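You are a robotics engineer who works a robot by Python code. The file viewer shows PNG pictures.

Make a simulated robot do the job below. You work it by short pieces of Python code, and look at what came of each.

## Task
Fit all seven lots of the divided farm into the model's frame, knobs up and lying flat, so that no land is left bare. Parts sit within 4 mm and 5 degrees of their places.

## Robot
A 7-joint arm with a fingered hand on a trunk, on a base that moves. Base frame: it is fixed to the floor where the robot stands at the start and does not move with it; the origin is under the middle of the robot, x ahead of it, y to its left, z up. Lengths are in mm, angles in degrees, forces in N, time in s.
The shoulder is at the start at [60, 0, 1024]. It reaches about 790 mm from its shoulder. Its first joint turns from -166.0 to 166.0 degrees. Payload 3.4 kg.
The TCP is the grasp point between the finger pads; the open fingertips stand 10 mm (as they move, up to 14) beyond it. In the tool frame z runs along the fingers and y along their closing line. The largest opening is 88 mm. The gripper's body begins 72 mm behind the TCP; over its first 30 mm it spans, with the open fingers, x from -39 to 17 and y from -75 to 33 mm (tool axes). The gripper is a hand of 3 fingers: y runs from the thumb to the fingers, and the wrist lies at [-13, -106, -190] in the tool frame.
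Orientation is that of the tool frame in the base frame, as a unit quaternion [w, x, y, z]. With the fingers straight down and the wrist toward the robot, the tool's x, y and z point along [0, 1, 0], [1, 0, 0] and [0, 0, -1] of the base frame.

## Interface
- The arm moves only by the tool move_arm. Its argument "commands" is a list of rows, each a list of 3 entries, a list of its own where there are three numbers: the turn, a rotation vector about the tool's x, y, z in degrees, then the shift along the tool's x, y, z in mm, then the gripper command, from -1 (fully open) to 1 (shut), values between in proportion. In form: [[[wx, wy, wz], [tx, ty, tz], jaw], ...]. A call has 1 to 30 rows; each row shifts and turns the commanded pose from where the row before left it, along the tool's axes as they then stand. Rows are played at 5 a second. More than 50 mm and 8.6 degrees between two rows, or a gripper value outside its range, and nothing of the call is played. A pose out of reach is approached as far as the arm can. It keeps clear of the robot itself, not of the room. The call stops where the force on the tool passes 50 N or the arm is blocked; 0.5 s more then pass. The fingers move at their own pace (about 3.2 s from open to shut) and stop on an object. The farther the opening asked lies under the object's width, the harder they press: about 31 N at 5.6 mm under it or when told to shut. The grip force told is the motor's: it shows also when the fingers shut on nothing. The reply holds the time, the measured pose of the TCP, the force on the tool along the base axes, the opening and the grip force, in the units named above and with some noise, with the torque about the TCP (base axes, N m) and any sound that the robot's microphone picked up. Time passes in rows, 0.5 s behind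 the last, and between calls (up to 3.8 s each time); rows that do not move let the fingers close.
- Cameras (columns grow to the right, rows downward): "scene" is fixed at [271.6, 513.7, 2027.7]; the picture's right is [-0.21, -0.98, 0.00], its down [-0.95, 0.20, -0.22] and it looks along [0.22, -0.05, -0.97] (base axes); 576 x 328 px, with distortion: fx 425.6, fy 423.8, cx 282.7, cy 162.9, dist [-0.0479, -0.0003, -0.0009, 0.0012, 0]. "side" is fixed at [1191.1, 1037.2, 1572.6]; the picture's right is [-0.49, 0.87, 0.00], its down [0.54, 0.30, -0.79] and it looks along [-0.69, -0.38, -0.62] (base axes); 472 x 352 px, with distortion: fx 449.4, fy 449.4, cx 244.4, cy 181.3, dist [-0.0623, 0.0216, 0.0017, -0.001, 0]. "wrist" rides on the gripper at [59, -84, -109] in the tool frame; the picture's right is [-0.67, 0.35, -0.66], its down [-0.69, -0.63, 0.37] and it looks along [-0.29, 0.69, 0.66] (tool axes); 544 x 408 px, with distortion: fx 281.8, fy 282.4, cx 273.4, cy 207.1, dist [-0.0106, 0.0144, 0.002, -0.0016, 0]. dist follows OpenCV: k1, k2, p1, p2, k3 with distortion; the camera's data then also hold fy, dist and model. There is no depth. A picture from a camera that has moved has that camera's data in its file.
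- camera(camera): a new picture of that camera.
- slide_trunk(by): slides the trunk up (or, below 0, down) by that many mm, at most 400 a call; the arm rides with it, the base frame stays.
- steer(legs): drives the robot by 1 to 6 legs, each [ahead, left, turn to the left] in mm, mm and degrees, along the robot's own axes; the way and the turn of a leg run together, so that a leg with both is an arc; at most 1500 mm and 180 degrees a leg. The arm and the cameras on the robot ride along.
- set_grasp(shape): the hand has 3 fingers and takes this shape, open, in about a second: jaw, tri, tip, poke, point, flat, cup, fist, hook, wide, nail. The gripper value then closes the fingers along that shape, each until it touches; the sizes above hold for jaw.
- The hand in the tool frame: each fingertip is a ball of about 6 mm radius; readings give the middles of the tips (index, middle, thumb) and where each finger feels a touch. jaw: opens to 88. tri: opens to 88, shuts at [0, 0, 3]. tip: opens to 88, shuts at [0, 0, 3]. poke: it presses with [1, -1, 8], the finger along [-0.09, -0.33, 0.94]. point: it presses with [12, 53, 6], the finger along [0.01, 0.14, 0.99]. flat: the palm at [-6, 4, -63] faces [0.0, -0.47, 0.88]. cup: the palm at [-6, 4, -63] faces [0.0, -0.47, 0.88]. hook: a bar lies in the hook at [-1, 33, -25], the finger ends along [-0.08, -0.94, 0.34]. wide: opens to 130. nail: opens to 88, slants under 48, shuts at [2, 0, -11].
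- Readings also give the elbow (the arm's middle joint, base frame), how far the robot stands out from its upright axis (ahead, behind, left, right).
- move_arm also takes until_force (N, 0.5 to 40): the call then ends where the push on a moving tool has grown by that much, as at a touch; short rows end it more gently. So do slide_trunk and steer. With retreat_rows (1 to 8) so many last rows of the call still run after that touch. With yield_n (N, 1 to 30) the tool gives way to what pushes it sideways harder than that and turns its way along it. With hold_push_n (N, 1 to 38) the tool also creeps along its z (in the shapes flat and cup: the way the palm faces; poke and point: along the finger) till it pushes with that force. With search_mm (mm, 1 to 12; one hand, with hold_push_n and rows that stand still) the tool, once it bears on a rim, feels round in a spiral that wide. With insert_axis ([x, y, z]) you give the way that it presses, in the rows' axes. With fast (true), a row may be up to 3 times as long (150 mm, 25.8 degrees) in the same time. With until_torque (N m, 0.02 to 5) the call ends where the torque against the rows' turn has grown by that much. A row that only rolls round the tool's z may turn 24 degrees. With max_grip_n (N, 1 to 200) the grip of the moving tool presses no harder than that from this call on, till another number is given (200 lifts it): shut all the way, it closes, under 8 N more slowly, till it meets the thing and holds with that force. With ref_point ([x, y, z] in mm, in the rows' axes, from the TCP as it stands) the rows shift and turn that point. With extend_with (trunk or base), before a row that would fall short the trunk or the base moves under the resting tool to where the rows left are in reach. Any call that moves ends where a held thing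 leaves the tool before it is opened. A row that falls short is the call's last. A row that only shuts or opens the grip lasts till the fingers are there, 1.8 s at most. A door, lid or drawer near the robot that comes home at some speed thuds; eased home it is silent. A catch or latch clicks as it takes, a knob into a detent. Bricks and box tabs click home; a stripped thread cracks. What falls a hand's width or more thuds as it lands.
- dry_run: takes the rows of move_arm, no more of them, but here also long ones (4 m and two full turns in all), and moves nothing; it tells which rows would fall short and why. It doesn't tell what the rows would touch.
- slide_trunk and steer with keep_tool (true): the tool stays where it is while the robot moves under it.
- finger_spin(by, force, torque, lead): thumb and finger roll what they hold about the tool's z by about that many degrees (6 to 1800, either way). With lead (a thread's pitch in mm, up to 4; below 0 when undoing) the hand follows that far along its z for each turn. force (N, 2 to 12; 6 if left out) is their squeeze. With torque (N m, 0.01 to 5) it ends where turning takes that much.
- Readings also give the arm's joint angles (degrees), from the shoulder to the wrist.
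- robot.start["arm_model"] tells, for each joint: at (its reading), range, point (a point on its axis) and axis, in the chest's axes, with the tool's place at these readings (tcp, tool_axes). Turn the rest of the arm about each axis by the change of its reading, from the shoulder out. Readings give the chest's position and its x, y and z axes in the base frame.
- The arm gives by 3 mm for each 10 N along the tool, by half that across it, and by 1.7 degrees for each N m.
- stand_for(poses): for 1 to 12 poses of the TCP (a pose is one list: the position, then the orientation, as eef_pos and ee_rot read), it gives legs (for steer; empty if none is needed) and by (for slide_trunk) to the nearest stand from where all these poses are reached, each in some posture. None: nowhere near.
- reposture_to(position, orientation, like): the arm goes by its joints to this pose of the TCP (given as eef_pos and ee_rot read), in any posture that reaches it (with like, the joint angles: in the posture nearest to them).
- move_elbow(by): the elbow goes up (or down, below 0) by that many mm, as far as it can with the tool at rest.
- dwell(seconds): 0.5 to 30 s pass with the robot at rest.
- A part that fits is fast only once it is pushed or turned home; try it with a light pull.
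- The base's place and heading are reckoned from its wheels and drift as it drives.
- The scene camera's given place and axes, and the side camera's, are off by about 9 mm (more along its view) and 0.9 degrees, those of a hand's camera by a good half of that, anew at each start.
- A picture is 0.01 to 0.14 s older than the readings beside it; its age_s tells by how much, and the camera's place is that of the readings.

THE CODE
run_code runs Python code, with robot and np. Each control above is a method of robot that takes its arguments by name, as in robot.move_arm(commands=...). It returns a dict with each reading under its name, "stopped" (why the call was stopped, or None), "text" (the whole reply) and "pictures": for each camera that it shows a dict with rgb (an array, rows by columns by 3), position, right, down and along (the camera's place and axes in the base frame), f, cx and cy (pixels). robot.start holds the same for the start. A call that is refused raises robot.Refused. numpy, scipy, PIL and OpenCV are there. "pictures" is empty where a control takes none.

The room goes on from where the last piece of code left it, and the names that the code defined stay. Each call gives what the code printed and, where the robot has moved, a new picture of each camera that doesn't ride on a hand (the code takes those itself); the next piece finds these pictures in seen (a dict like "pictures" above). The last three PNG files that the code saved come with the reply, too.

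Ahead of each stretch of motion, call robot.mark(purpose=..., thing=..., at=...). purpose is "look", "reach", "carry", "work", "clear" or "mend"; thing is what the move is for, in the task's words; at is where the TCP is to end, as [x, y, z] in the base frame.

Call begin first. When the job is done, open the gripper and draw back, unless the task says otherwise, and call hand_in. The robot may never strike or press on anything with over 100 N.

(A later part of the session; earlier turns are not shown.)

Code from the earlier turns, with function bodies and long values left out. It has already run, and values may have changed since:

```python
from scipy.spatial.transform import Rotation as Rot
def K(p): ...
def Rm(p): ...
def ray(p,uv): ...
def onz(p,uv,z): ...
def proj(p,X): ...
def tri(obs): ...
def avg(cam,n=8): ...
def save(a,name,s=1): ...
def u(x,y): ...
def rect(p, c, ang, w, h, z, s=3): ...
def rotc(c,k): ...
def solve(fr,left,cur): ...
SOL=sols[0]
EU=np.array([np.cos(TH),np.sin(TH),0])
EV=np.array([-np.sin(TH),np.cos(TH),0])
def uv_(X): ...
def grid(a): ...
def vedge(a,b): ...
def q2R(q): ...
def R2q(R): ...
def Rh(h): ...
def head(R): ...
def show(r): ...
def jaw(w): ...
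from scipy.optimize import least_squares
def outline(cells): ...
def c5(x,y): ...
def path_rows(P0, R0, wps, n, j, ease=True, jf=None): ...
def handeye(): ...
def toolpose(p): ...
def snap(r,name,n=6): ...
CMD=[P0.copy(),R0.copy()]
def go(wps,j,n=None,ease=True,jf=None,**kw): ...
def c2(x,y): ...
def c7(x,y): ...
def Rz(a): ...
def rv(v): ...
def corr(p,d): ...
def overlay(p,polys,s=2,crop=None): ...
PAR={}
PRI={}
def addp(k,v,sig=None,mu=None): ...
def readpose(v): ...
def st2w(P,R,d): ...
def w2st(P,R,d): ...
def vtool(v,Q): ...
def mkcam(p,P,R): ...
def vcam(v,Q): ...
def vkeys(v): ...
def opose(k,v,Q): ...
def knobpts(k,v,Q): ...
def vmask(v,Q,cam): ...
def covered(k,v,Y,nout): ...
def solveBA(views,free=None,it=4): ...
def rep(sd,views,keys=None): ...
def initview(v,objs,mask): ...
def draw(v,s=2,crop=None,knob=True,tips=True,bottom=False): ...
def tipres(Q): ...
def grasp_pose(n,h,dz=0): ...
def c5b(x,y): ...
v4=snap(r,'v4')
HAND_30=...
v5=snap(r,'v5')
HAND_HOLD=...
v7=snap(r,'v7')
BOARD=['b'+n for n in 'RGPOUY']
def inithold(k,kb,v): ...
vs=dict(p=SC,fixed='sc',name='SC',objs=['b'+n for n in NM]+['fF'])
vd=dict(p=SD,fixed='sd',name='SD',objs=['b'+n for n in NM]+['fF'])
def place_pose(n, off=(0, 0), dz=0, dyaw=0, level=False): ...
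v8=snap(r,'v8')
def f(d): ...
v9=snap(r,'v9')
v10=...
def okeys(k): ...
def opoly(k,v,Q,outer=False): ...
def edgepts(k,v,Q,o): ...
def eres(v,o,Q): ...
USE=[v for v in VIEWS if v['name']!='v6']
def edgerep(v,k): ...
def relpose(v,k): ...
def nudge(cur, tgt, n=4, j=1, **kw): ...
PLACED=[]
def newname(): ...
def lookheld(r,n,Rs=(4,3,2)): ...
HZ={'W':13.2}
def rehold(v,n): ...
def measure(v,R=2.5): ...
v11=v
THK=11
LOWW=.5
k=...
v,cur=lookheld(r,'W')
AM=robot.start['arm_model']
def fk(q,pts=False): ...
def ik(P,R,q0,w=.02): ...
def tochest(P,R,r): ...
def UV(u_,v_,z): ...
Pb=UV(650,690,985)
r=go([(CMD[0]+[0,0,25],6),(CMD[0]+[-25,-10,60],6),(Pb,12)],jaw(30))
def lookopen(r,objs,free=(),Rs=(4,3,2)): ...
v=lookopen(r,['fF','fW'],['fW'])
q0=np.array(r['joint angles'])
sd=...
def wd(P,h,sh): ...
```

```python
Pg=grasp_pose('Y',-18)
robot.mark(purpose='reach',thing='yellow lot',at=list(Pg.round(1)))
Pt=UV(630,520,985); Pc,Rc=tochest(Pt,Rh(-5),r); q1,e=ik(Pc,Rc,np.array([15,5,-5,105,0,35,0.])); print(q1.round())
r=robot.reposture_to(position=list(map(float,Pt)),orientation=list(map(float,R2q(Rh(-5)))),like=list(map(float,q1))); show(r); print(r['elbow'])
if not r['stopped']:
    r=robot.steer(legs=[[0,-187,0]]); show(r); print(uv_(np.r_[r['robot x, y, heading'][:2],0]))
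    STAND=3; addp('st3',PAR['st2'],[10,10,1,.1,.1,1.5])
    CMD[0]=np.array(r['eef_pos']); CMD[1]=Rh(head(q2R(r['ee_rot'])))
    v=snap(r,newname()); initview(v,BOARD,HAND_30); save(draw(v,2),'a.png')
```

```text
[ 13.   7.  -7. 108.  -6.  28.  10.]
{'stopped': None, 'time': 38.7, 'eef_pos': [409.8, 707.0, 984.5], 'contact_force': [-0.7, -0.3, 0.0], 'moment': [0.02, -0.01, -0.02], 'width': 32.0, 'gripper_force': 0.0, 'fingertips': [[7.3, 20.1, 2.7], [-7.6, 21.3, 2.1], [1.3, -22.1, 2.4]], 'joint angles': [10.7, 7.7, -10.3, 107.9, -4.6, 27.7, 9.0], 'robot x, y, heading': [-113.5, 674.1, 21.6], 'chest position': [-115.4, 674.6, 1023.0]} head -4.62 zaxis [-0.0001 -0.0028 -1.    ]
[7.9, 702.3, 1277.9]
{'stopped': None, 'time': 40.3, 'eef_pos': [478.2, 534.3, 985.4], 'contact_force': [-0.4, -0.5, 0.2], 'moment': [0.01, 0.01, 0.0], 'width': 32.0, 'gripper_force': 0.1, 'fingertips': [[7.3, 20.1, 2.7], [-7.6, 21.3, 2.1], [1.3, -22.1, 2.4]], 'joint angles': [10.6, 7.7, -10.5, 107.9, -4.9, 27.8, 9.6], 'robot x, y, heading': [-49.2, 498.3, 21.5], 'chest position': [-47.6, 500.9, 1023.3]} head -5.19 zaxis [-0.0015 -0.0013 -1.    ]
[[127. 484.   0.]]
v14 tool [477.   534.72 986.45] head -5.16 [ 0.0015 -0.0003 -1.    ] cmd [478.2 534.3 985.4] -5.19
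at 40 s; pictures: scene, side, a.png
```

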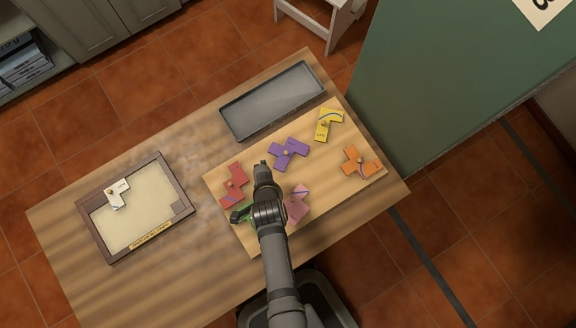

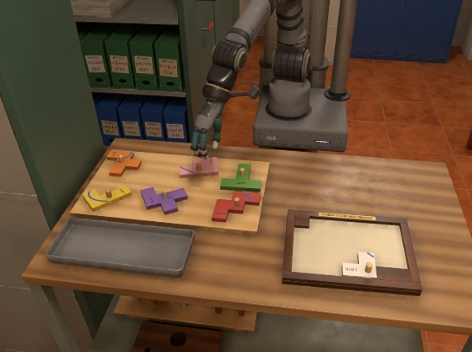

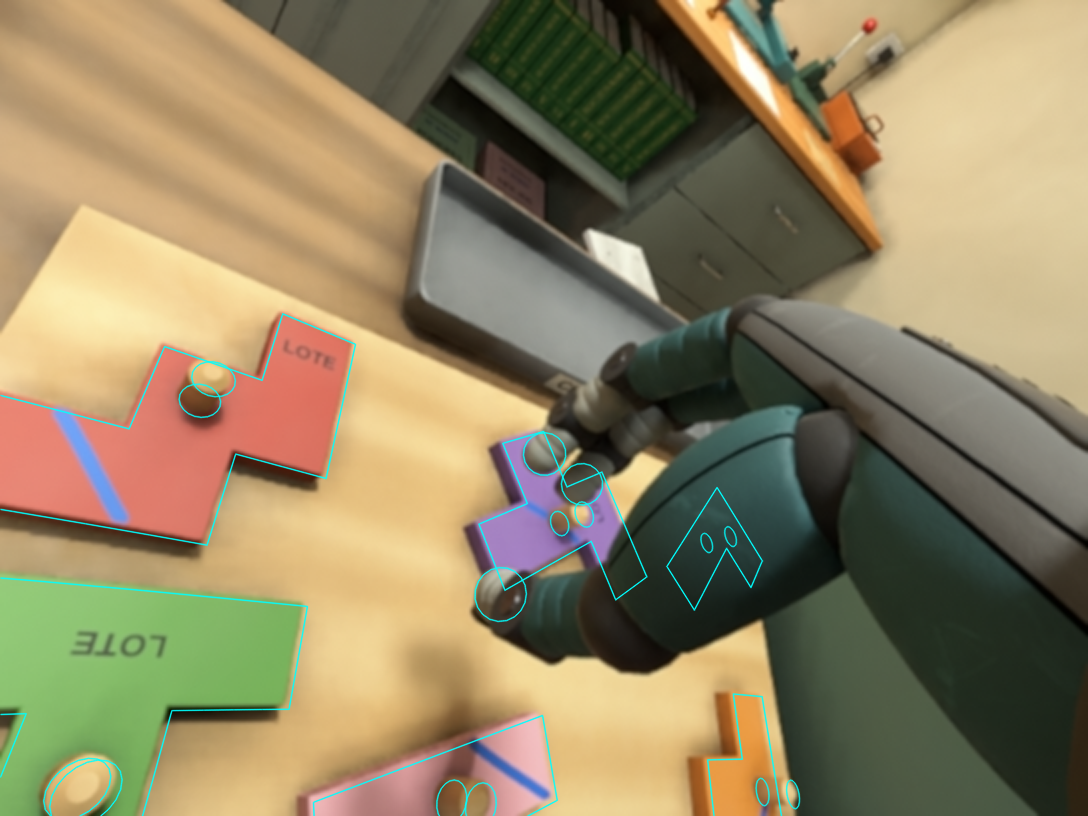

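```python
addp('bO2',PAR['bO'],5); BK={n:'b'+n for n in 'RGPUY'}; BK['O']='bO2'
v['objs']=list(BK.values()); USE.append(v)
for x in(v4,v5,v7): x['objs']=[k if k!='bO' else 'bO2' for k in x['objs']]; x['skip']=[]
for R_ in(4,3,2):
    for x in(v,v4,v5,v7): measure(x,R_)
    sd=solveBA(USE+[vs,vd])
rep(sd,[v],['he','zb','st3','bO','bO2','gap',v['name']])
KOFF=np.array([0.5,0,0]); GZ=13
def approach(n,h,name,via=()):
    Pg=grasp_pose(BK[n][1:],h); robot.mark(purpose='reach',thing=name,at=list(map(float,Pg.round(1))))
    wps=list(via)+[(Pg+[0,0,26],h)]
    t=robot.dry_run(commands=path_rows(CMD[0],CMD[1],wps,None,jaw(30))+[[[0,0,0],[0,0,26],jaw(30)]])['text']
    if not t.startswith('every row'): raise Exception(t)
    r=go(wps,jaw(30)); assert not r['stopped']
    return lookopen(r,list(BK.values()),[BK[n]])
def knob_in_tool(v,n): P,R=vtool(v,PAR); return R.T@(opose(BK[n],v,PAR)[0]-P)
def descend(v,n):
    d=knob_in_tool(v,n)-KOFF-[0,0,GZ]; print('step',d.round(2)); assert np.abs(d[:2]).max()<7
    w=CMD[1]@d; h=head(CMD[1])
    r=go([(CMD[0]+w*[1,1,.5],h),(CMD[0]+w,h)],jaw(30),n=4); assert not r['stopped']
    v=lookopen(r,list(BK.values()),[BK[n]]); print('knob in tool',knob_in_tool(v,n).round(2)); return v
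def pinch(v,n):
    r=robot.move_arm(commands=[[[0,0,0],[0,0,0],1]],max_grip_n=5); show(r); print(r.get('touch'))
    inithold('h'+n,BK[n],v); HZ[n]=PAR['h'+n][2]
    x=snap(r,newname()); initview(x,[k for m,k in BK.items() if m!=n],HAND_HOLD); k=rehold(x,n)
    for R_ in(4,3,2):
        measure(x,R_); sd=solveBA([x],free=[x['name'],k])
    rep(sd,[x]); PAR['h'+n]=PAR[k].copy(); return r,x
v=approach('Y',-18,'yellow lot'); save(draw(v,2),'a.png')
v=descend(v,'Y'); save(draw(v,2),'b.png')
kt=knob_in_tool(v,'Y')
if abs(kt[0]-.3)<1.5 and abs(kt[1])<2.5 and 10.5<kt[2]<15.5:
    r,v=pinch(v,'Y'); save(draw(v,4,(120,130,400,408)),'c.png')
```

```text
he [ 1.22  0.62  1.76 -0.12  0.21  0.64] +- [0.46 0.33 0.3  0.11 0.07 0.11]
zb [875.01] +- [0.36]
st3 [-1.45  1.59  0.54 -0.04  0.    0.11] +- [0.89 0.79 0.59 0.08 0.09 0.12]
bO [503.14 264.06 -69.06] +- [0.6  0.46 0.34]
bO2 [502.98 264.07 -69.38] +- [0.59 0.43 0.34]
gap [0.56] +- [0.04]
v14 [-0.   -0.    0.18 -0.05 -0.01  0.  ] +- [0.5  0.5  0.46 0.08 0.09 0.1 ]
v14 bR:117/0.10 bG:79/0.35 bP:12/0.08 bU:33/0.17 bO2:30/0.20
{'stopped': None, 'time': 42.2, 'eef_pos': [630.3, 334.8, 915.5], 'contact_force': [0.1, -1.0, 0.3], 'moment': [-0.02, 0.02, -0.01], 'width': 32.0, 'gripper_force': 0.1, 'fingertips': [[7.3, 20.1, 2.7], [-7.6, 21.3, 2.1], [1.3, -22.1, 2.4]], 'joint angles': [35.1, 55.5, -9.5, 48.6, 11.2, 39.6, -4.9], 'robot x, y, heading': [-49.3, 498.4, 21.5], 'chest position': [-47.2, 500.7, 1023.5]} head -17.98 zaxis [-0.0007  0.0044 -1.    ]
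v15 tool [629.61 335.47 912.28] head -17.97 [ 0.0009  0.0025 -1.    ] cmd [629.49 334.74 913.19] -18.00
bY [628.78 337.43 -23.31] +- [0.16 0.13 0.18]
v15 [-0.56  0.85 -1.92  0.03  0.03 -0.01] +- [0.14 0.12 0.36 0.1  0.1  0.08]
v15 bU:71/0.07 bY:101/0.11
step [-0.79 -0.09 26.39]
{'stopped': None, 'time': 43.5, 'eef_pos': [630.0, 332.5, 886.3], 'contact_force': [-0.4, 0.0, 0.8], 'moment': [0.05, 0.0, 0.03], 'width': 32.0, 'gripper_force': 0.1, 'fingertips': [[7.3, 20.1, 2.7], [-7.6, 21.3, 2.1], [1.3, -22.1, 2.4]], 'joint angles': [35.4, 57.0, -8.9, 50.9, 11.5, 35.6, -5.6], 'robot x, y, heading': [-49.3, 498.4, 21.5], 'chest position': [-47.3, 500.8, 1023.5]} head -17.82 zaxis [ 0.0032  0.0024 -1.    ]
v16 tool [628.51 333.94 888.72] head -17.99 [ 0.0042  0.0015 -1.    ] cmd [629.15 334.02 886.8 ] -18.00
bY [628.78 337.54 -23.31] +- [0.14 0.12 0.17]
v16 [-0.48  1.    0.49 -0.01 -0.01 -0.05] +- [0.12 0.11 0.31 0.1  0.09 0.08]
v16 bU:81/0.10 bY:104/0.11
knob in tool [ 2.03 -0.68 12.6 ]
at 43 s; pictures: scene, side, a.png, b.png
```

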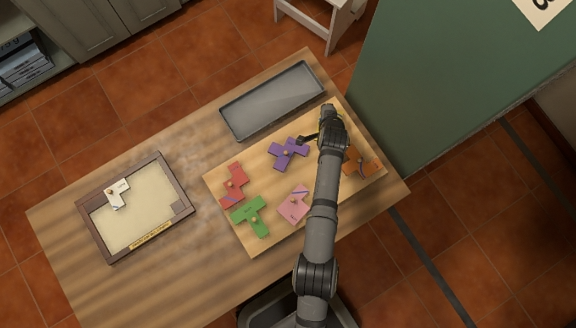

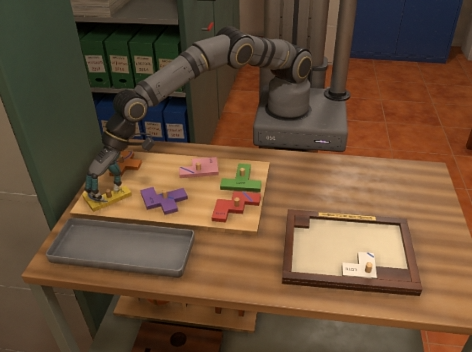

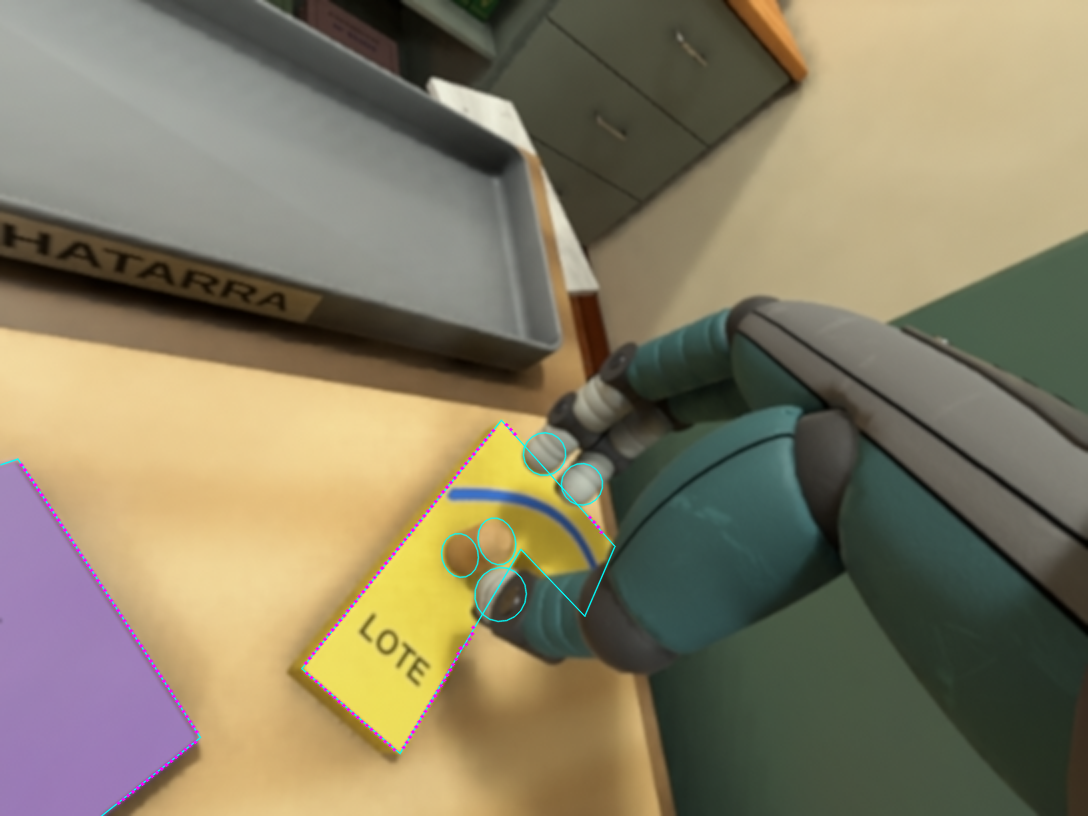

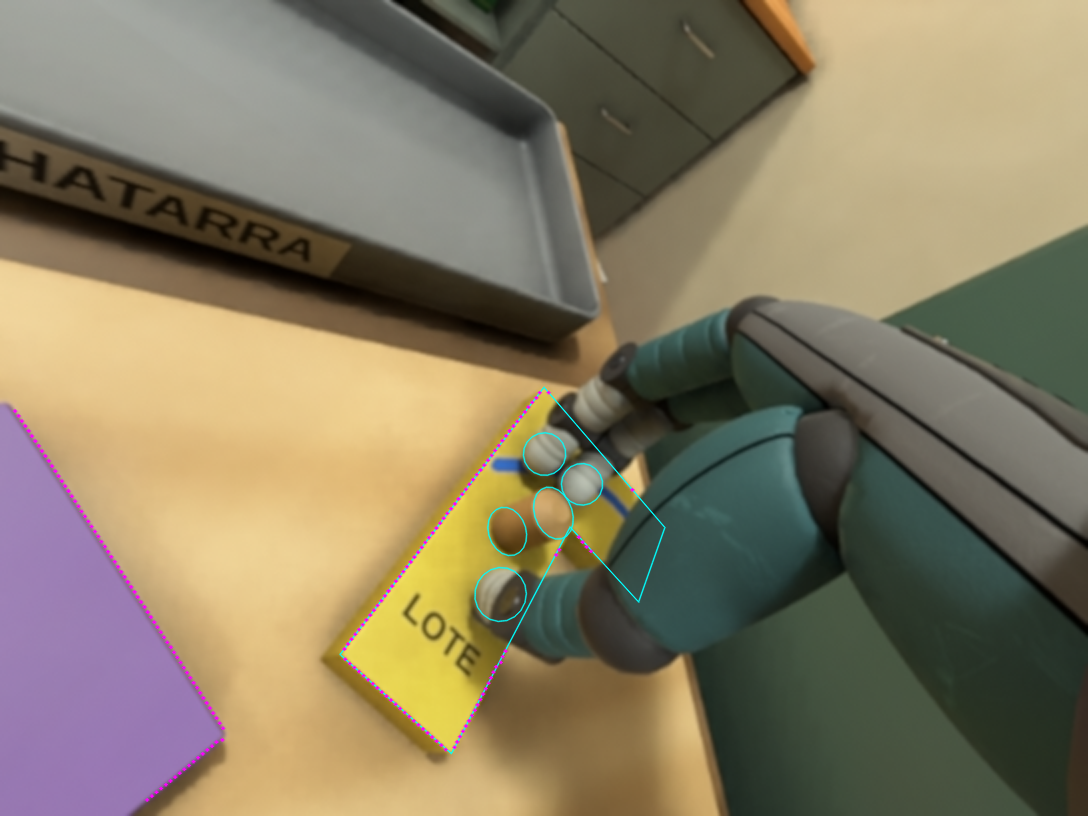

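```python
P,R=vtool(v5,PAR); print('first good grasp',R.T@(opose('bW2',v5,PAR)[0]-P))
def pinch(v,n):
    d=knob_in_tool(v,n)-KOFF-[0,0,GZ]; d=np.where(np.abs(d)>[.8,1.5,1.5],d,0)
    rows=([[[0,0,0],list(map(float,d)),1]] if d.any() else [])+[[[0,0,0],[0,0,0],1]]*(6 if d.any() else 1)
    r=robot.move_arm(commands=rows,max_grip_n=5); show(r); print(r.get('touch')); CMD[0]=CMD[0]+CMD[1]@d
    inithold('h'+n,BK[n],v); HZ[n]=PAR['h'+n][2]-d[2]
    x=snap(r,newname()); initview(x,[k for m,k in BK.items() if m!=n],HAND_HOLD); k=rehold(x,n)
    for R_ in(4,3,2):
        measure(x,R_); sd=solveBA([x],free=[x['name'],k])
    rep(sd,[x]); PAR['h'+n]=PAR[k].copy(); return r,x
KOFF=np.array([0.8,0,0])
r,v=pinch(v,'Y'); save(draw(v,4,(120,130,400,408)),'c.png')
```

```text
first good grasp [ 1.57680003  0.89746176 13.59394796]
{'stopped': None, 'time': 45.5, 'eef_pos': [629.9, 333.6, 887.5], 'contact_force': [0.7, -0.4, 0.5], 'moment': [0.01, 0.04, -0.01], 'width': 4.7, 'gripper_force': 3.3, 'fingertips': [[8.6, 6.4, 3.2], [-7.8, 5.9, 3.2], [0.3, -12.2, 1.9]], 'joint angles': [35.3, 57.0, -9.0, 51.0, 11.5, 35.5, -5.5], 'robot x, y, heading': [-49.3, 498.4, 21.5], 'chest position': [-47.3, 500.8, 1023.5]} head -17.82 zaxis [ 0.0032  0.0024 -1.    ]
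[[5.0, 3.4, 2.8], [-3.8, 3.1, 2.3], [-0.7, -7.6, 3.0]]
v17 tool [628.09 335.55 887.74] head -18.06 [ 0.005   0.0007 -1.    ] cmd [629.53 335.19 886.8 ] -18.00
v17 [-0.31  0.83 -0.23  0.   -0.01 -0.04] +- [0.12 0.15 0.48 0.1  0.1  0.07]
hYv17 [  0.82  -1.05  12.53   0.05  -0.44 -94.99] +- [0.13 0.13 0.21 0.35 0.61 0.18]
v17 bU:81/0.09 hYv17:184/0.21
at 45 s; pictures: scene, side, c.png
```

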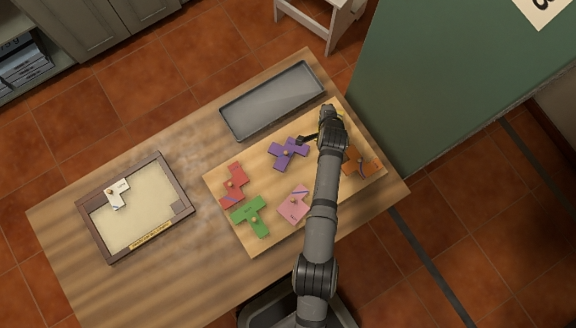

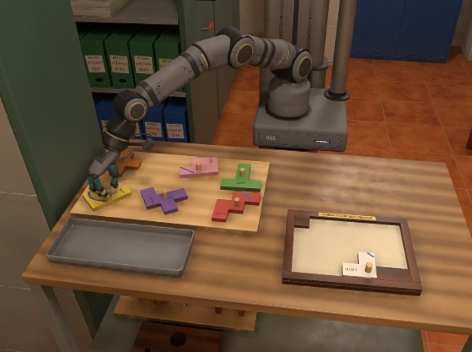

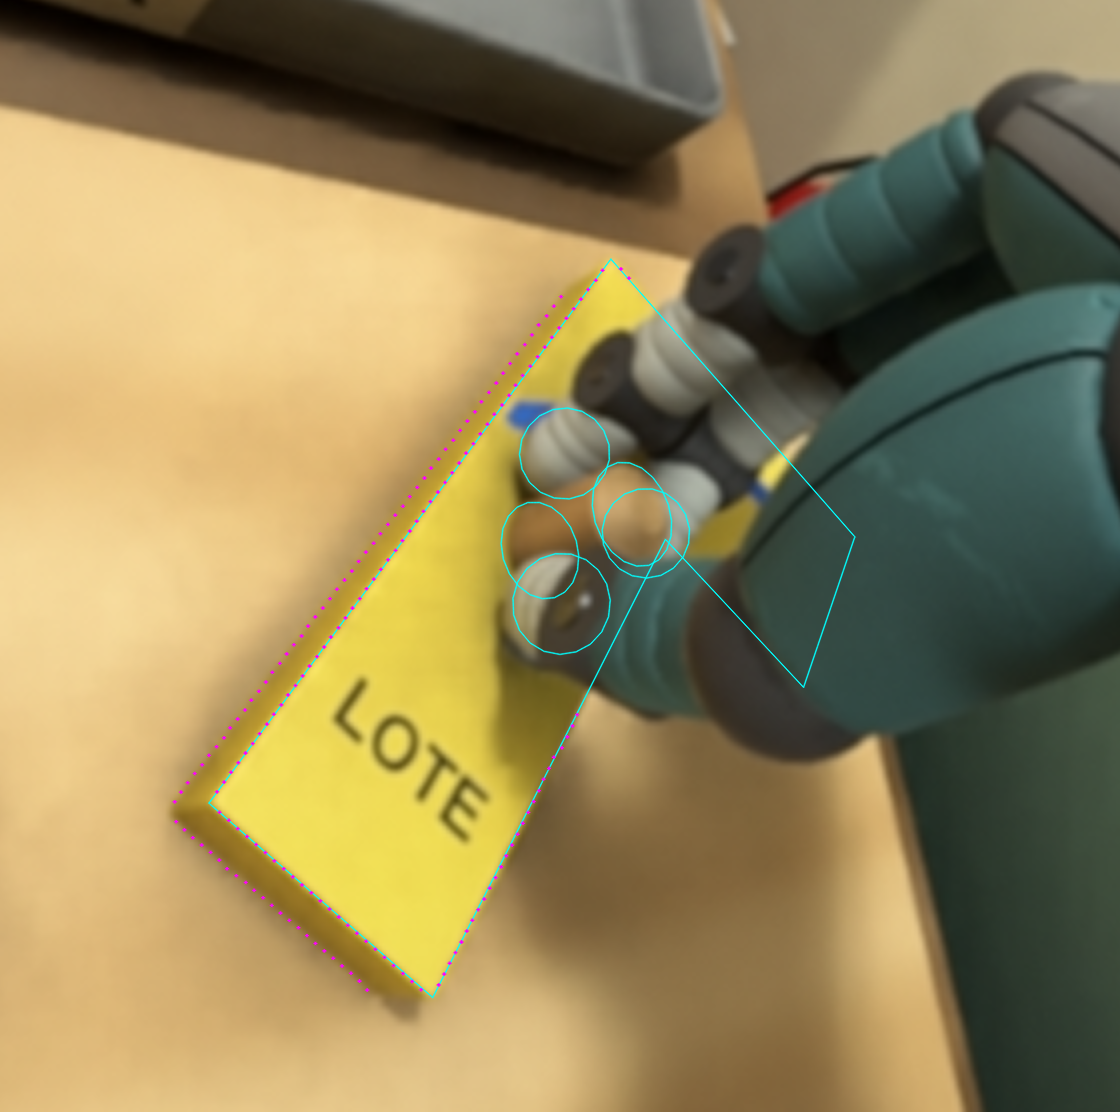

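```python
def sstep(t): t=np.clip(t,0,1); return t*t*(3-2*t)
def arc_rows(P1,h1,ztop,j,h0=None,R1=None,vmax=44,wmax=8.2,lead=3,tail=2):
    P0,R0=CMD; hh=head(R0)
    if h0 is not None: hh+=360*round((h0-hh)/360)
    D=np.linalg.norm((P1-P0)[:2]); m=int(np.ceil(max(D/vmax,abs(h1-hh)/wmax)+3)); m=max(m,5)
    vel=np.minimum(1,np.minimum(np.arange(1,m+1),np.arange(m,0,-1))/4); s_=np.r_[np.zeros(lead),np.cumsum(vel)/vel.sum(),np.ones(tail)]; n=len(s_); i=np.arange(1,n+1)
    z=ztop+(P0[2]-ztop)*(1-sstep(i/(lead+1.5)))+(P1[2]-ztop)*(1-sstep((n-i)/(tail+2)))
    T0=Rot.from_matrix(Rh(hh).T@R0).as_rotvec(); T1=np.zeros(3) if R1 is None else Rot.from_matrix(Rh(h1).T@R1).as_rotvec()
    rows=[];p=P0.copy();R=R0
    for a,zz in zip(s_,z):
        q=np.r_[(P0+(P1-P0)*a)[:2],zz]; Rn=Rh(hh+(h1-hh)*a)@Rot.from_rotvec(T0*(1-a)+T1*a).as_matrix()
        rows.append([list(map(float,np.degrees(Rot.from_matrix(R.T@Rn).as_rotvec()))),list(map(float,R.T@(q-p))),j]); p=q;R=Rn
    return rows,p,R
def arc(P1,h1,ztop,j,extra=0,**kw):
    rows,p,R=arc_rows(P1,h1,ztop,j,**kw); print(len(rows),'rows')
    t=robot.dry_run(commands=(rows+[[[0,0,0],[0,0,extra],j]])[:30])['text']
    if not t.startswith('every row'): raise Exception(t)
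    r=robot.move_arm(commands=rows); CMD[0],CMD[1]=p,R; show(r); print(r.get('touch'))
    if r['stopped'] or 'short' in r['text'] or 'sound' in r['text']: print(r['text'])
    return r
def carry(n,name,off,hapx,dz=19,**kw):
    Pp,Rp=place_pose(n,off,dz); h=head(Rp); h+=360*round((hapx-h)/360)
    robot.mark(purpose='carry',thing=name,at=list(map(float,place_pose(n)[0].round(1))))
    r=arc(Pp,h,936,1,extra=dz,**kw); BK.pop(n); return r
r=carry('Y','yellow lot',(0,-1.5),27)
v,cur=lookheld(r,'Y',(6,4,3,2)); edgerep(v,'hY'+v['name']); save(draw(v,3),'a.png')
```

```text
24 rows
{'stopped': None, 'time': 51.3, 'eef_pos': [462.7, 989.3, 903.6], 'contact_force': [-0.8, 0.0, -0.3], 'moment': [0.0, 0.01, -0.01], 'width': 4.7, 'gripper_force': 5.1, 'fingertips': [[6.9, 7.4, 4.3], [-6.6, 5.6, 3.1], [-1.1, -12.6, 2.0]], 'joint angles': [-30.1, 57.4, -8.4, 46.7, -8.8, 41.8, 26.6], 'robot x, y, heading': [-49.3, 498.4, 21.5], 'chest position': [-47.7, 502.9, 1023.7]} head 27.23 zaxis [-0.001  -0.0017 -1.    ]
[[4.2, 4.3, 3.8], [-4.7, 3.4, 3.1], [0.2, -6.9, 2.8]]
v18 tool [462.95 990.61 904.18] head 27.25 [-0.     -0.0007 -1.    ] cmd [463.52 991.68 904.34] 27.07
v18 [1.77 0.88 0.89 0.05 0.03 0.02] +- [0.39 0.12 0.37 0.08 0.09 0.08]
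hYv18 [  0.19  -1.35  12.5    2.39  -1.77 -93.11] +- [0.13 0.15 0.21 0.3  0.57 0.18]
v18 fF:142/0.16 fW:14/0.24 hYv18:182/0.31 fFo:49/0.08
hYv18 off (2.69, -1.75) yaw 2.06  height 19.2 (16.6..21.8) tilt [-2.   2.3]
v18 hYv18  e0:26/0.12 e3:3/0.05 e4:54/0.02 e4L:54/0.43 e5:22/0.49 e5L:23/0.06
at 51 s; pictures: scene, side, a.png
```

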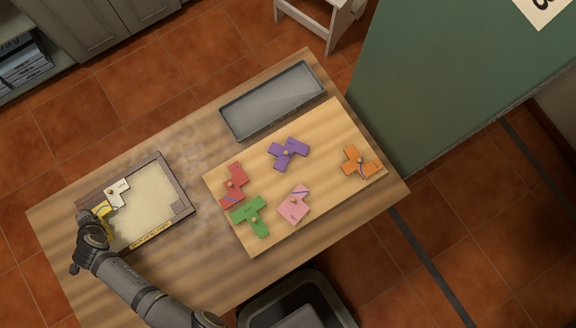

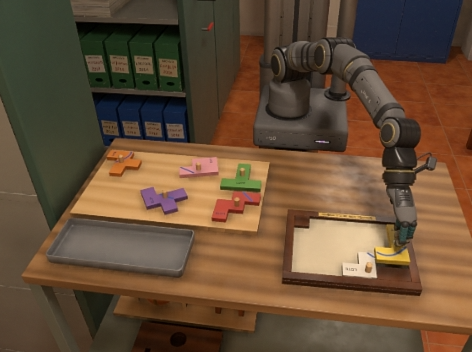

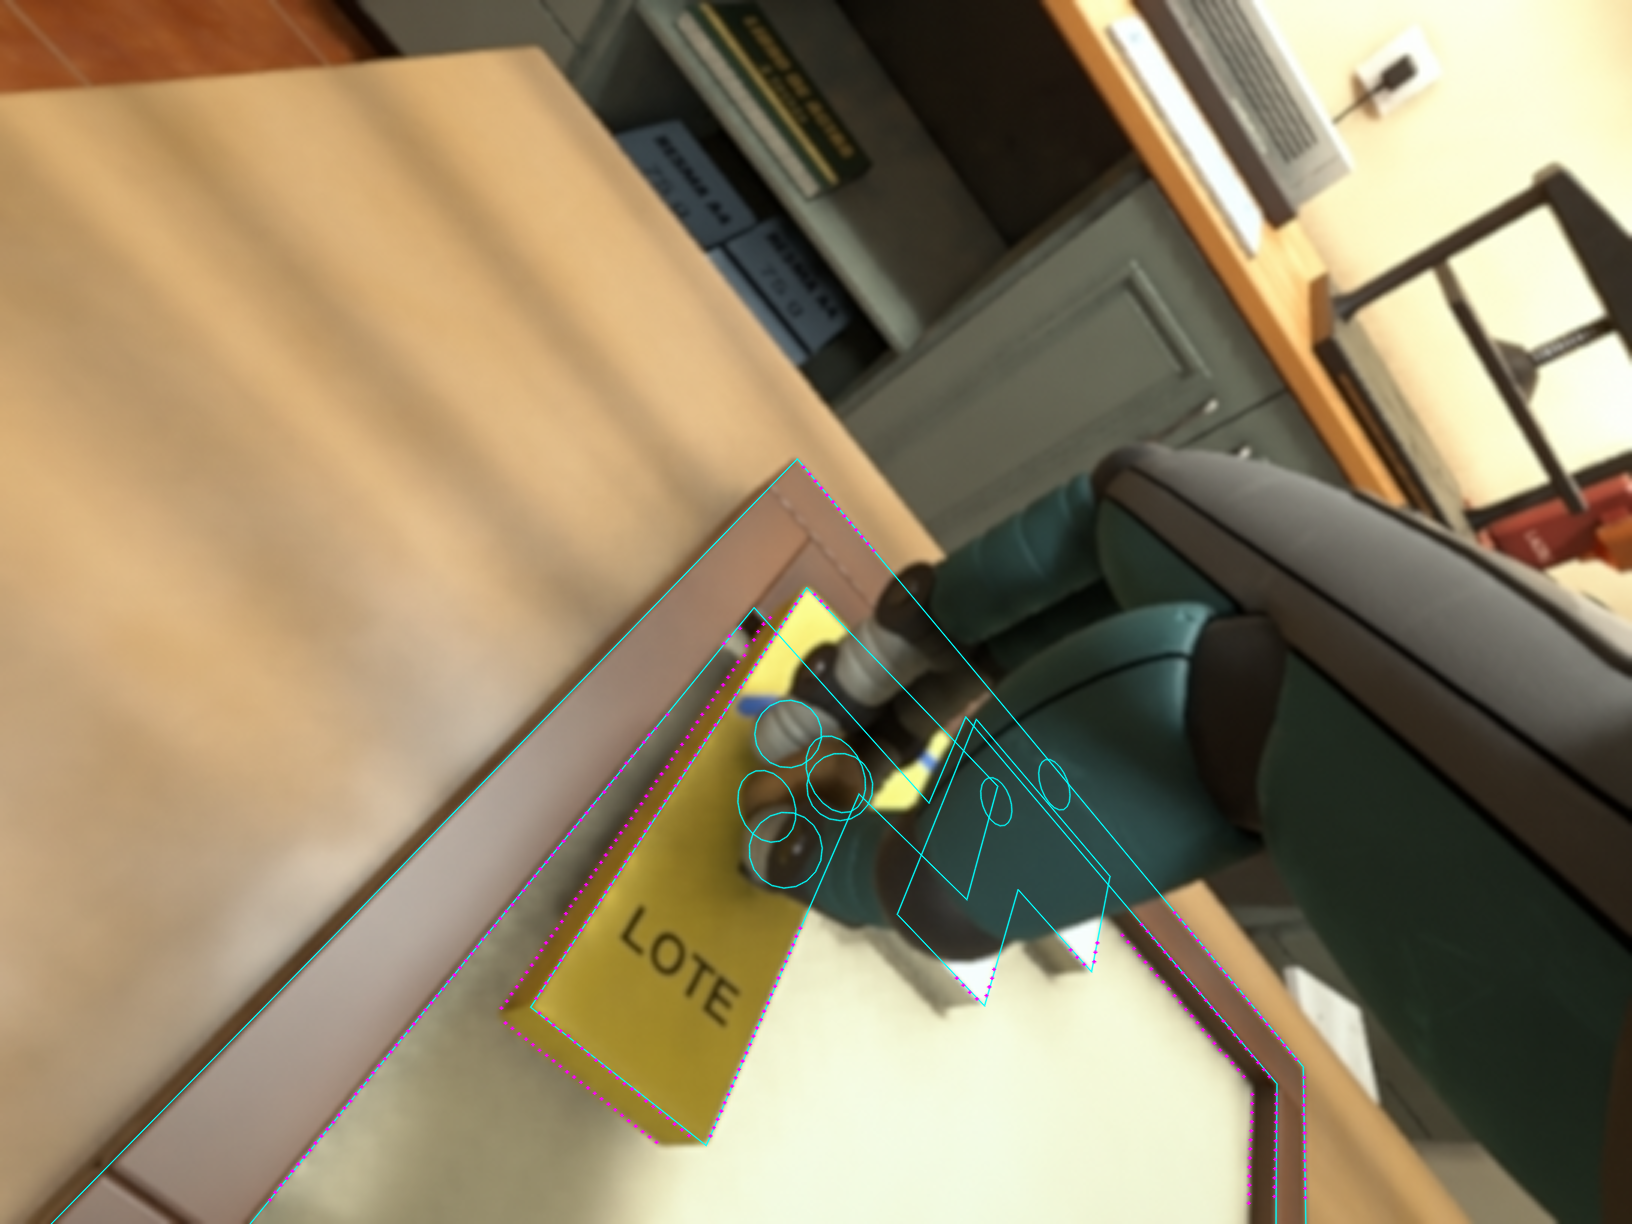

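```python
def align(v,n,tgt,nr=4,level=True,j=1,lat=None,**kw):
    k='h'+n+v['name']; F=PAR['fF']; (x,y),kk=SOL[n]; Po,Ro=opose(k,v,PAR); Pt,Rt=vtool(v,PAR)
    Rd=Rz(F[2]+90*kk+tgt[3])
    if not level:
        yaw=np.degrees(np.arctan2(Ro[1,0]-Ro[0,1],Ro[0,0]+Ro[1,1])); Rd=Rz(F[2]+90*kk+tgt[3]-yaw)@Ro
    Pm=Po-Ro[:,2]*THK*.7; Pmd=np.r_[F[:2],PAR['zp'][0]+tgt[2]-THK*.7]+Rz(F[2])@np.array([(x-3)*PAR['cell'][0]+tgt[0],(y-2)*PAR['cell'][0]+tgt[1],0])
    dR=Rd@Ro.T; Pn=Pmd+dR@(Pt-Pm); S=rv(PAR['st%d'%STAND][3:]); w=S.T@(Pn-Pt); om=S.T@Rot.from_matrix(dR).as_rotvec()
    print('step',w.round(2),np.degrees(om).round(2))
    R=CMD[1]; rows=[]; fz=np.diff(np.linspace(0,1,nr+1)**1.2); fl=np.zeros(nr); m=lat or max(1,nr//2); fl[:m]=1/m
    for a,b in zip(fl,fz):
        Rn=Rot.from_rotvec(om*a).as_matrix()@R; rows.append([list(map(float,np.degrees(Rot.from_matrix(R.T@Rn).as_rotvec()))),list(map(float,R.T@(w*[a,a,b]))),j]); R=Rn
    r=robot.move_arm(commands=rows,**kw); CMD[0]=CMD[0]+w; CMD[1]=R; show(r); print(r.get('touch'))
    if r['stopped'] or 'short' in r['text'] or 'sound' in r['text']: print(r['text'])
    return r
def rehold(v,n):
    k='h'+n+v['name']; q=PAR['h'+n].copy(); q[2]=HZ[n]; addp(k,q,[.8,.8,.3,3,3,4],np.r_[.6,-.6,HZ[n],1.5,0,q[5]]); v['objs']=[o for o in v['objs'] if o[0]!='h']+[k]; return k
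USE.append(v)
r=align(v,'Y',[0,-1.5,13,0],nr=3)
v,cur=lookheld(r,'Y'); edgerep(v,'hY'+v['name']); save(draw(v,4,(80,130,440,408)),'a.png')
```

```text
step [-1.26  1.6  -6.16] [ 2.69 -1.41 -2.06]
{'stopped': None, 'time': 52.2, 'eef_pos': [461.6, 991.4, 897.1], 'contact_force': [0.1, -0.1, 1.0], 'moment': [-0.03, 0.02, -0.01], 'width': 4.7, 'gripper_force': 4.4, 'fingertips': [[6.9, 7.4, 4.3], [-6.6, 5.6, 3.1], [-1.1, -12.6, 2.0]], 'joint angles': [-31.9, 55.5, -10.6, 52.5, -9.4, 36.2, 31.6], 'robot x, y, heading': [-49.3, 498.4, 21.5], 'chest position': [-47.7, 502.9, 1023.7]} head 24.81 zaxis [ 0.0219  0.0454 -0.9987]
[[4.7, 3.8, 4.0], [-4.3, 2.9, 3.0], [0.4, -6.9, 3.1]]
v19 tool [462.91 991.73 898.68] head 25.00 [ 0.0209  0.0446 -0.9988] cmd [462.25 993.29 898.17] 24.97
v19 [1.65 0.7  1.38 0.03 0.02 0.  ] +- [0.43 0.14 0.39 0.07 0.09 0.08]
hYv19 [  0.2   -1.51  12.34   2.65  -1.33 -93.22] +- [0.13 0.14 0.24 0.31 0.57 0.18]
v19 fF:97/0.22 fW:12/0.26 hYv19:182/0.22 fFo:51/0.08
hYv19 off (-0.36, -1.61) yaw -0.34  height 13.3 (12.5..13.9) tilt [0.5 0.5]
v19 hYv19  e0:26/0.15 e3:3/0.13 e4:54/0.03 e4L:54/0.32 e5:22/0.16 e5L:23/-0.06
at 52 s; pictures: scene, side, a.png
```

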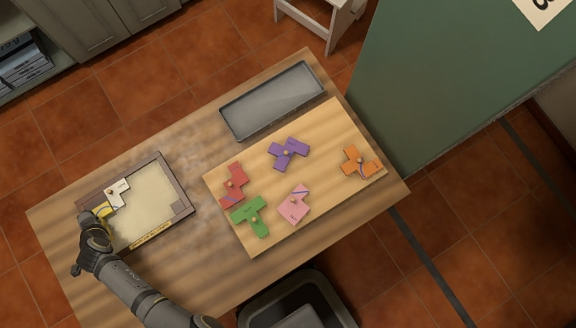

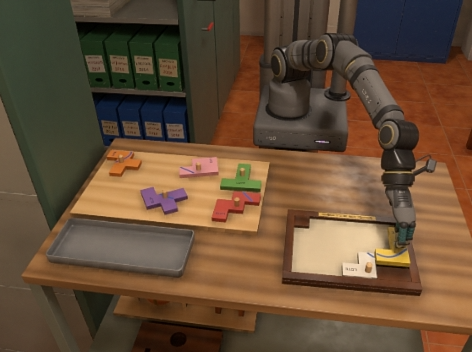

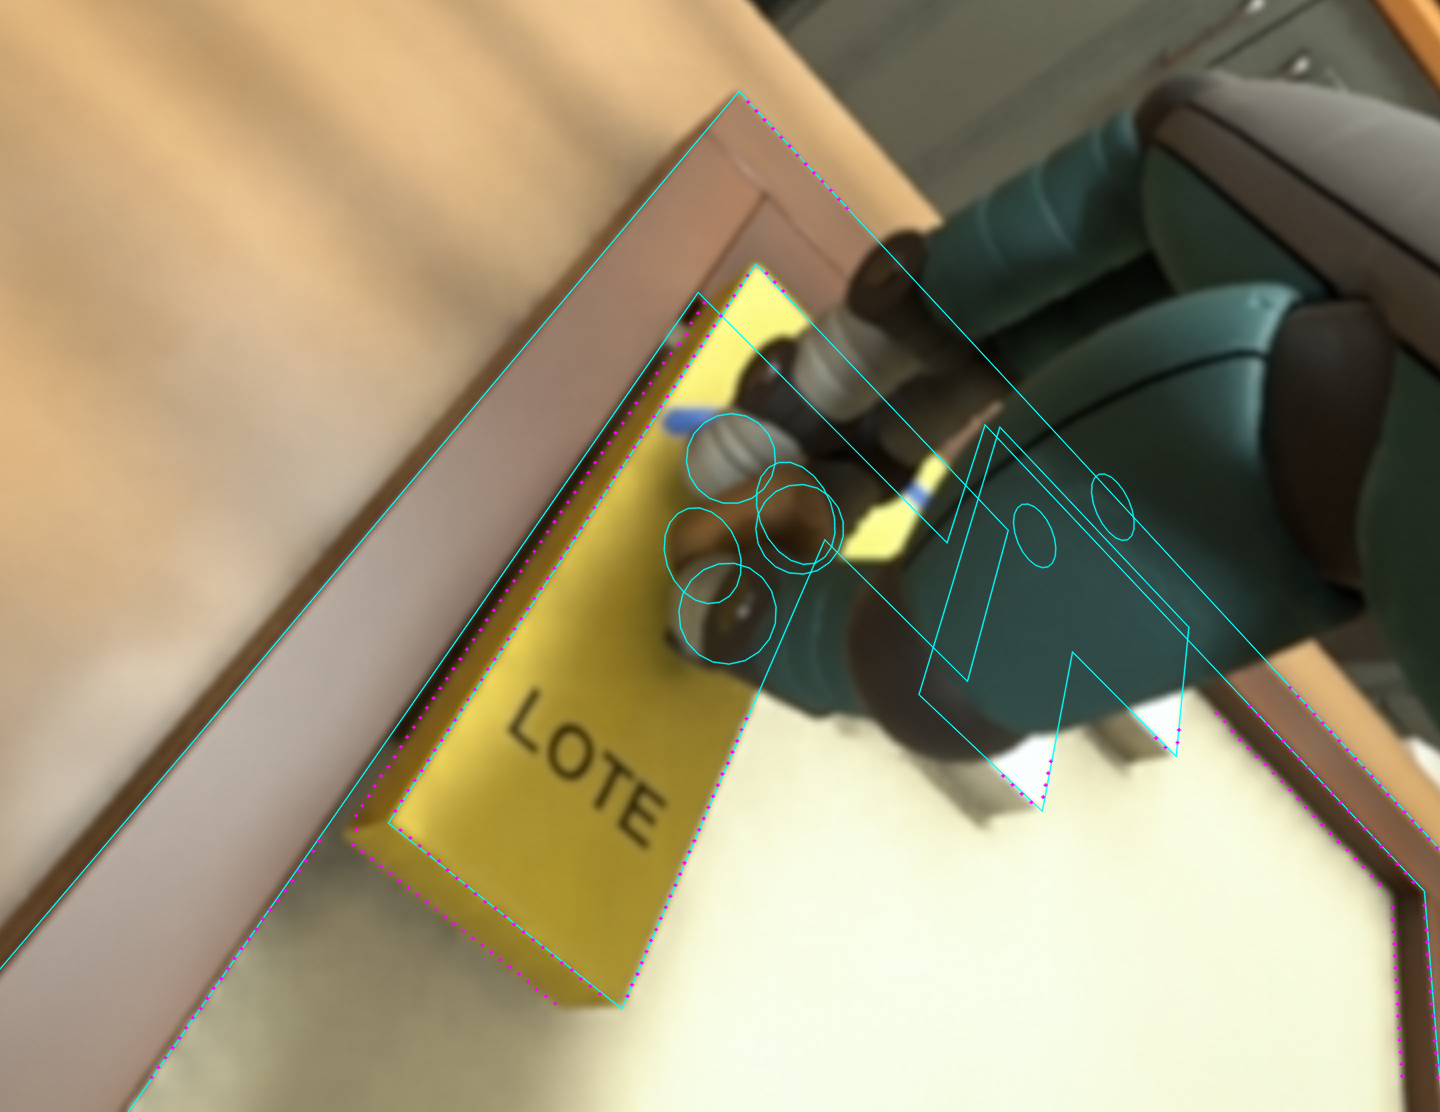

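```python
USE.append(v)
r=align(v,'Y',[0,-1.0,3,0],nr=4,level=False,lat=1,until_force=4)
v,cur=lookheld(r,'Y'); edgerep(v,'hY'+v['name']); save(draw(v,4,(80,130,440,408)),'a.png')
```

```text
step [  0.7   -0.09 -10.3 ] [-0.   -0.    0.34]
{'stopped': None, 'time': 53.6, 'eef_pos': [461.2, 990.0, 887.2], 'contact_force': [-0.3, 0.1, -0.8], 'moment': [0.01, -0.02, 0.03], 'width': 4.8, 'gripper_force': 4.7, 'fingertips': [[6.9, 7.4, 4.3], [-6.6, 5.6, 3.1], [-1.1, -12.6, 2.0]], 'joint angles': [-31.8, 56.1, -10.4, 53.4, -9.5, 34.6, 31.3], 'robot x, y, heading': [-49.3, 498.4, 21.5], 'chest position': [-47.7, 502.9, 1023.7]} head 25.39 zaxis [ 0.0195  0.0421 -0.9989]
[[5.4, 3.1, 3.4], [-4.1, 2.7, 2.7], [-0.4, -7.1, 2.4]]
v20 tool [462.41 989.93 887.16] head 25.40 [ 0.0212  0.0436 -0.9988] cmd [462.95 993.19 887.87] 25.31
v20 [2.01 1.34 0.25 0.06 0.06 0.03] +- [0.42 0.12 0.36 0.07 0.09 0.08]
hYv20 [  0.15  -1.43  12.41   2.79  -1.34 -92.86] +- [0.15 0.15 0.25 0.32 0.6  0.19]
v20 fF:98/0.22 fW:15/0.30 hYv20:179/0.22 fFo:39/0.17
hYv20 off (0.41, -1.92) yaw 0.54  height 2.2 (1.2..3.0) tilt [0.4 0.7]
v20 hYv20  e0:26/0.09 e3:3/0.09 e4:54/0.04 e4L:50/1.06 e5:23/0.09 e5L:23/-0.16
at 54 s; pictures: scene, side, a.png
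```

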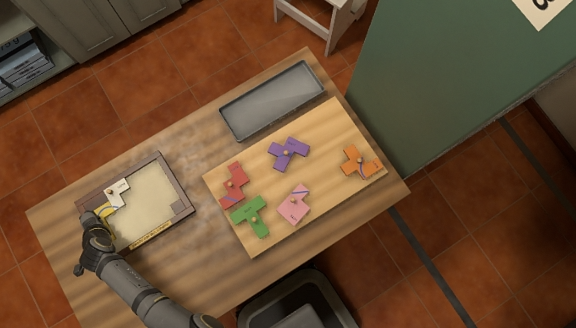

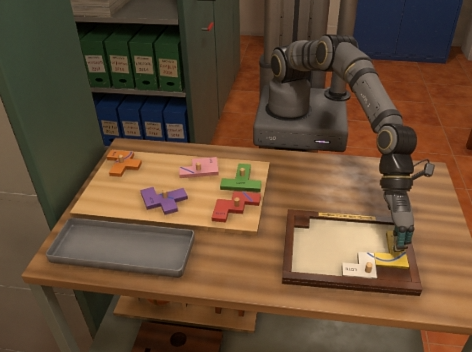

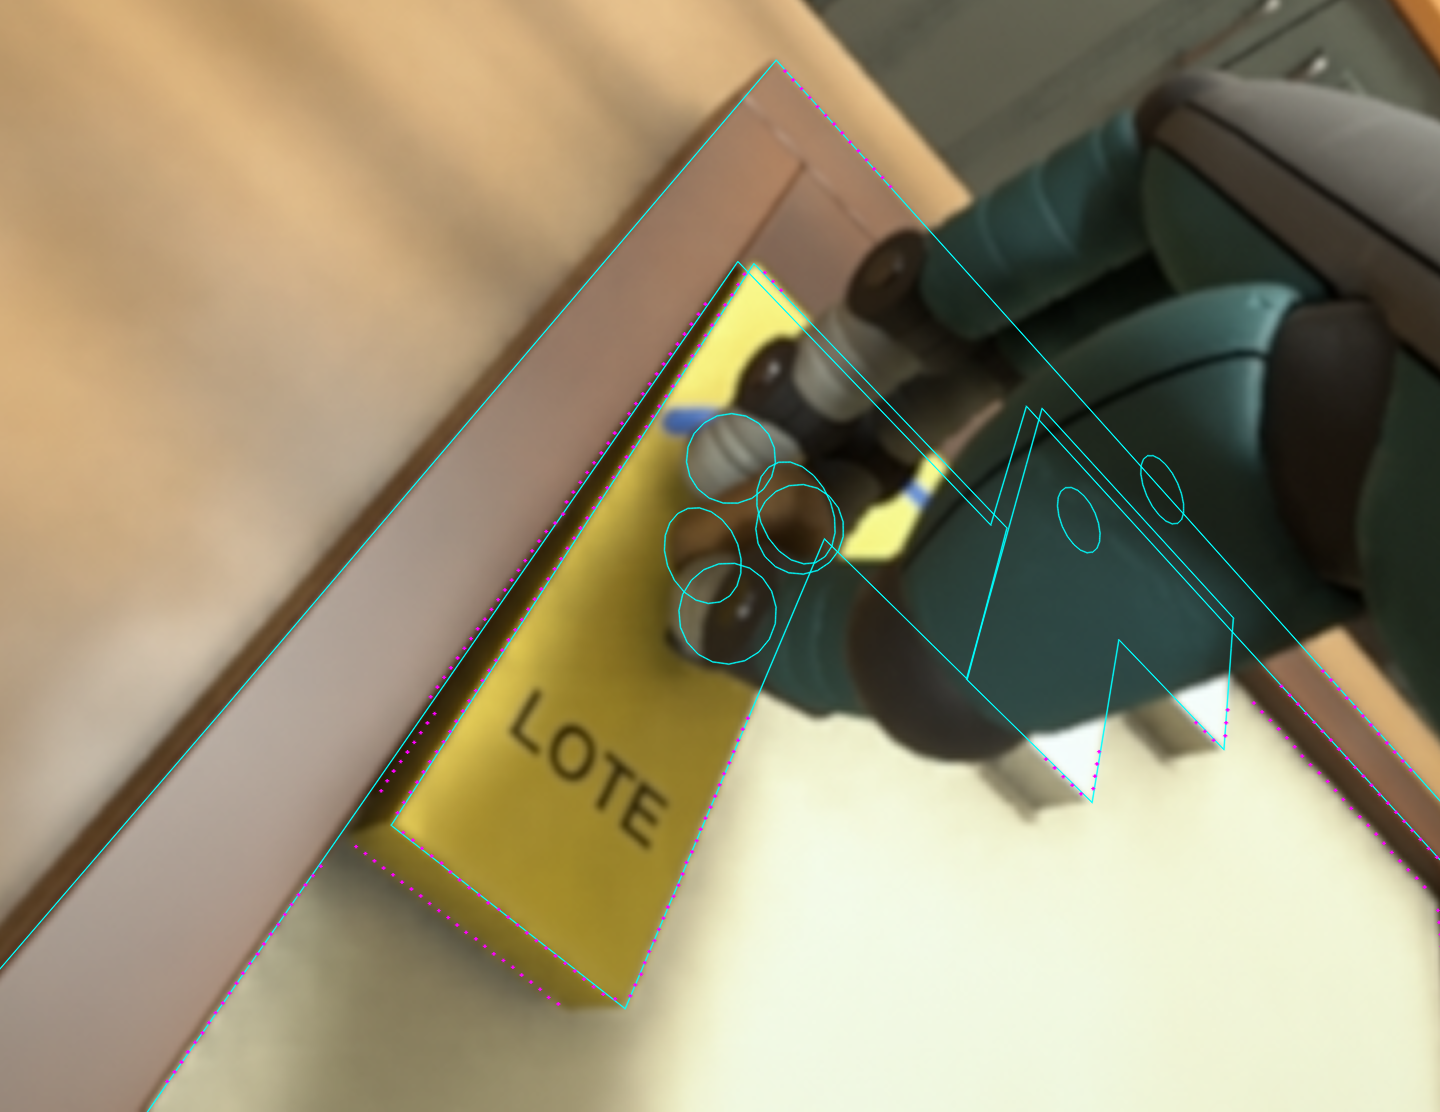

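```python
_measure2=measure
def measure(v,R=2.5):
    _measure2(v,R)
    for o in v['obs']:
        if o['k'][0]=='h' and 'fF' in v['objs'] and opose(o['k'],v,PAR)[0][2]-PAR['zp'][0]<10: o['w']=o['w']*(o['low']==0)
measure(v,2); USE.append(v)
r=align(v,'Y',[-0.8,1.0,0,0],nr=4,level=False,lat=2)
v,cur=lookheld(r,'Y'); edgerep(v,'hY'+v['name']); save(draw(v,4,(80,130,440,408)),'a.png')
```

```text
step [ 2.25  2.21 -2.2 ] [ 0.    0.   -0.54]
{'stopped': None, 'time': 54.6, 'eef_pos': [463.9, 991.9, 885.5], 'contact_force': [-3.0, -1.9, 0.9], 'moment': [-0.02, -0.01, 0.0], 'width': 5.2, 'gripper_force': 5.1, 'fingertips': [[7.8, 5.5, 3.0], [-6.6, 5.0, 3.0], [-1.5, -13.4, 2.4]], 'joint angles': [-31.8, 57.7, -10.6, 51.0, -9.4, 35.7, 31.8], 'robot x, y, heading': [-49.3, 498.4, 21.5], 'chest position': [-48.0, 502.6, 1023.7]} head 24.98 zaxis [ 0.023   0.0399 -0.9989]
[[4.9, 2.2, 3.1], [-3.7, 1.6, 3.0], [-0.7, -9.4, 3.2]]
v21 tool [463.55 993.18 886.66] head 24.96 [ 0.0227  0.0416 -0.9989] cmd [465.2  995.4  885.67] 24.78
v21 [1.55 1.58 0.17 0.07 0.07 0.  ] +- [0.41 0.12 0.34 0.07 0.09 0.08]
hYv21 [ -0.01  -2.2   12.49   1.4   -1.47 -92.7 ] +- [0.16 0.16 0.26 0.36 0.65 0.19]
v21 fF:98/0.27 fW:20/0.25 hYv21:185/0.24 fFo:36/0.15
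hYv21 off (-0.48, 0.43) yaw 0.21  height 0.3 (-0.4..1.0) tilt [ 0.2 -0.7]
v21 hYv21  e0:27/0.05 e3:3/0.06 e4:55/0.04 e4L:55/-1.38 e5:23/0.08 e5L:22/0.58
at 55 s; pictures: scene, side, a.png
```

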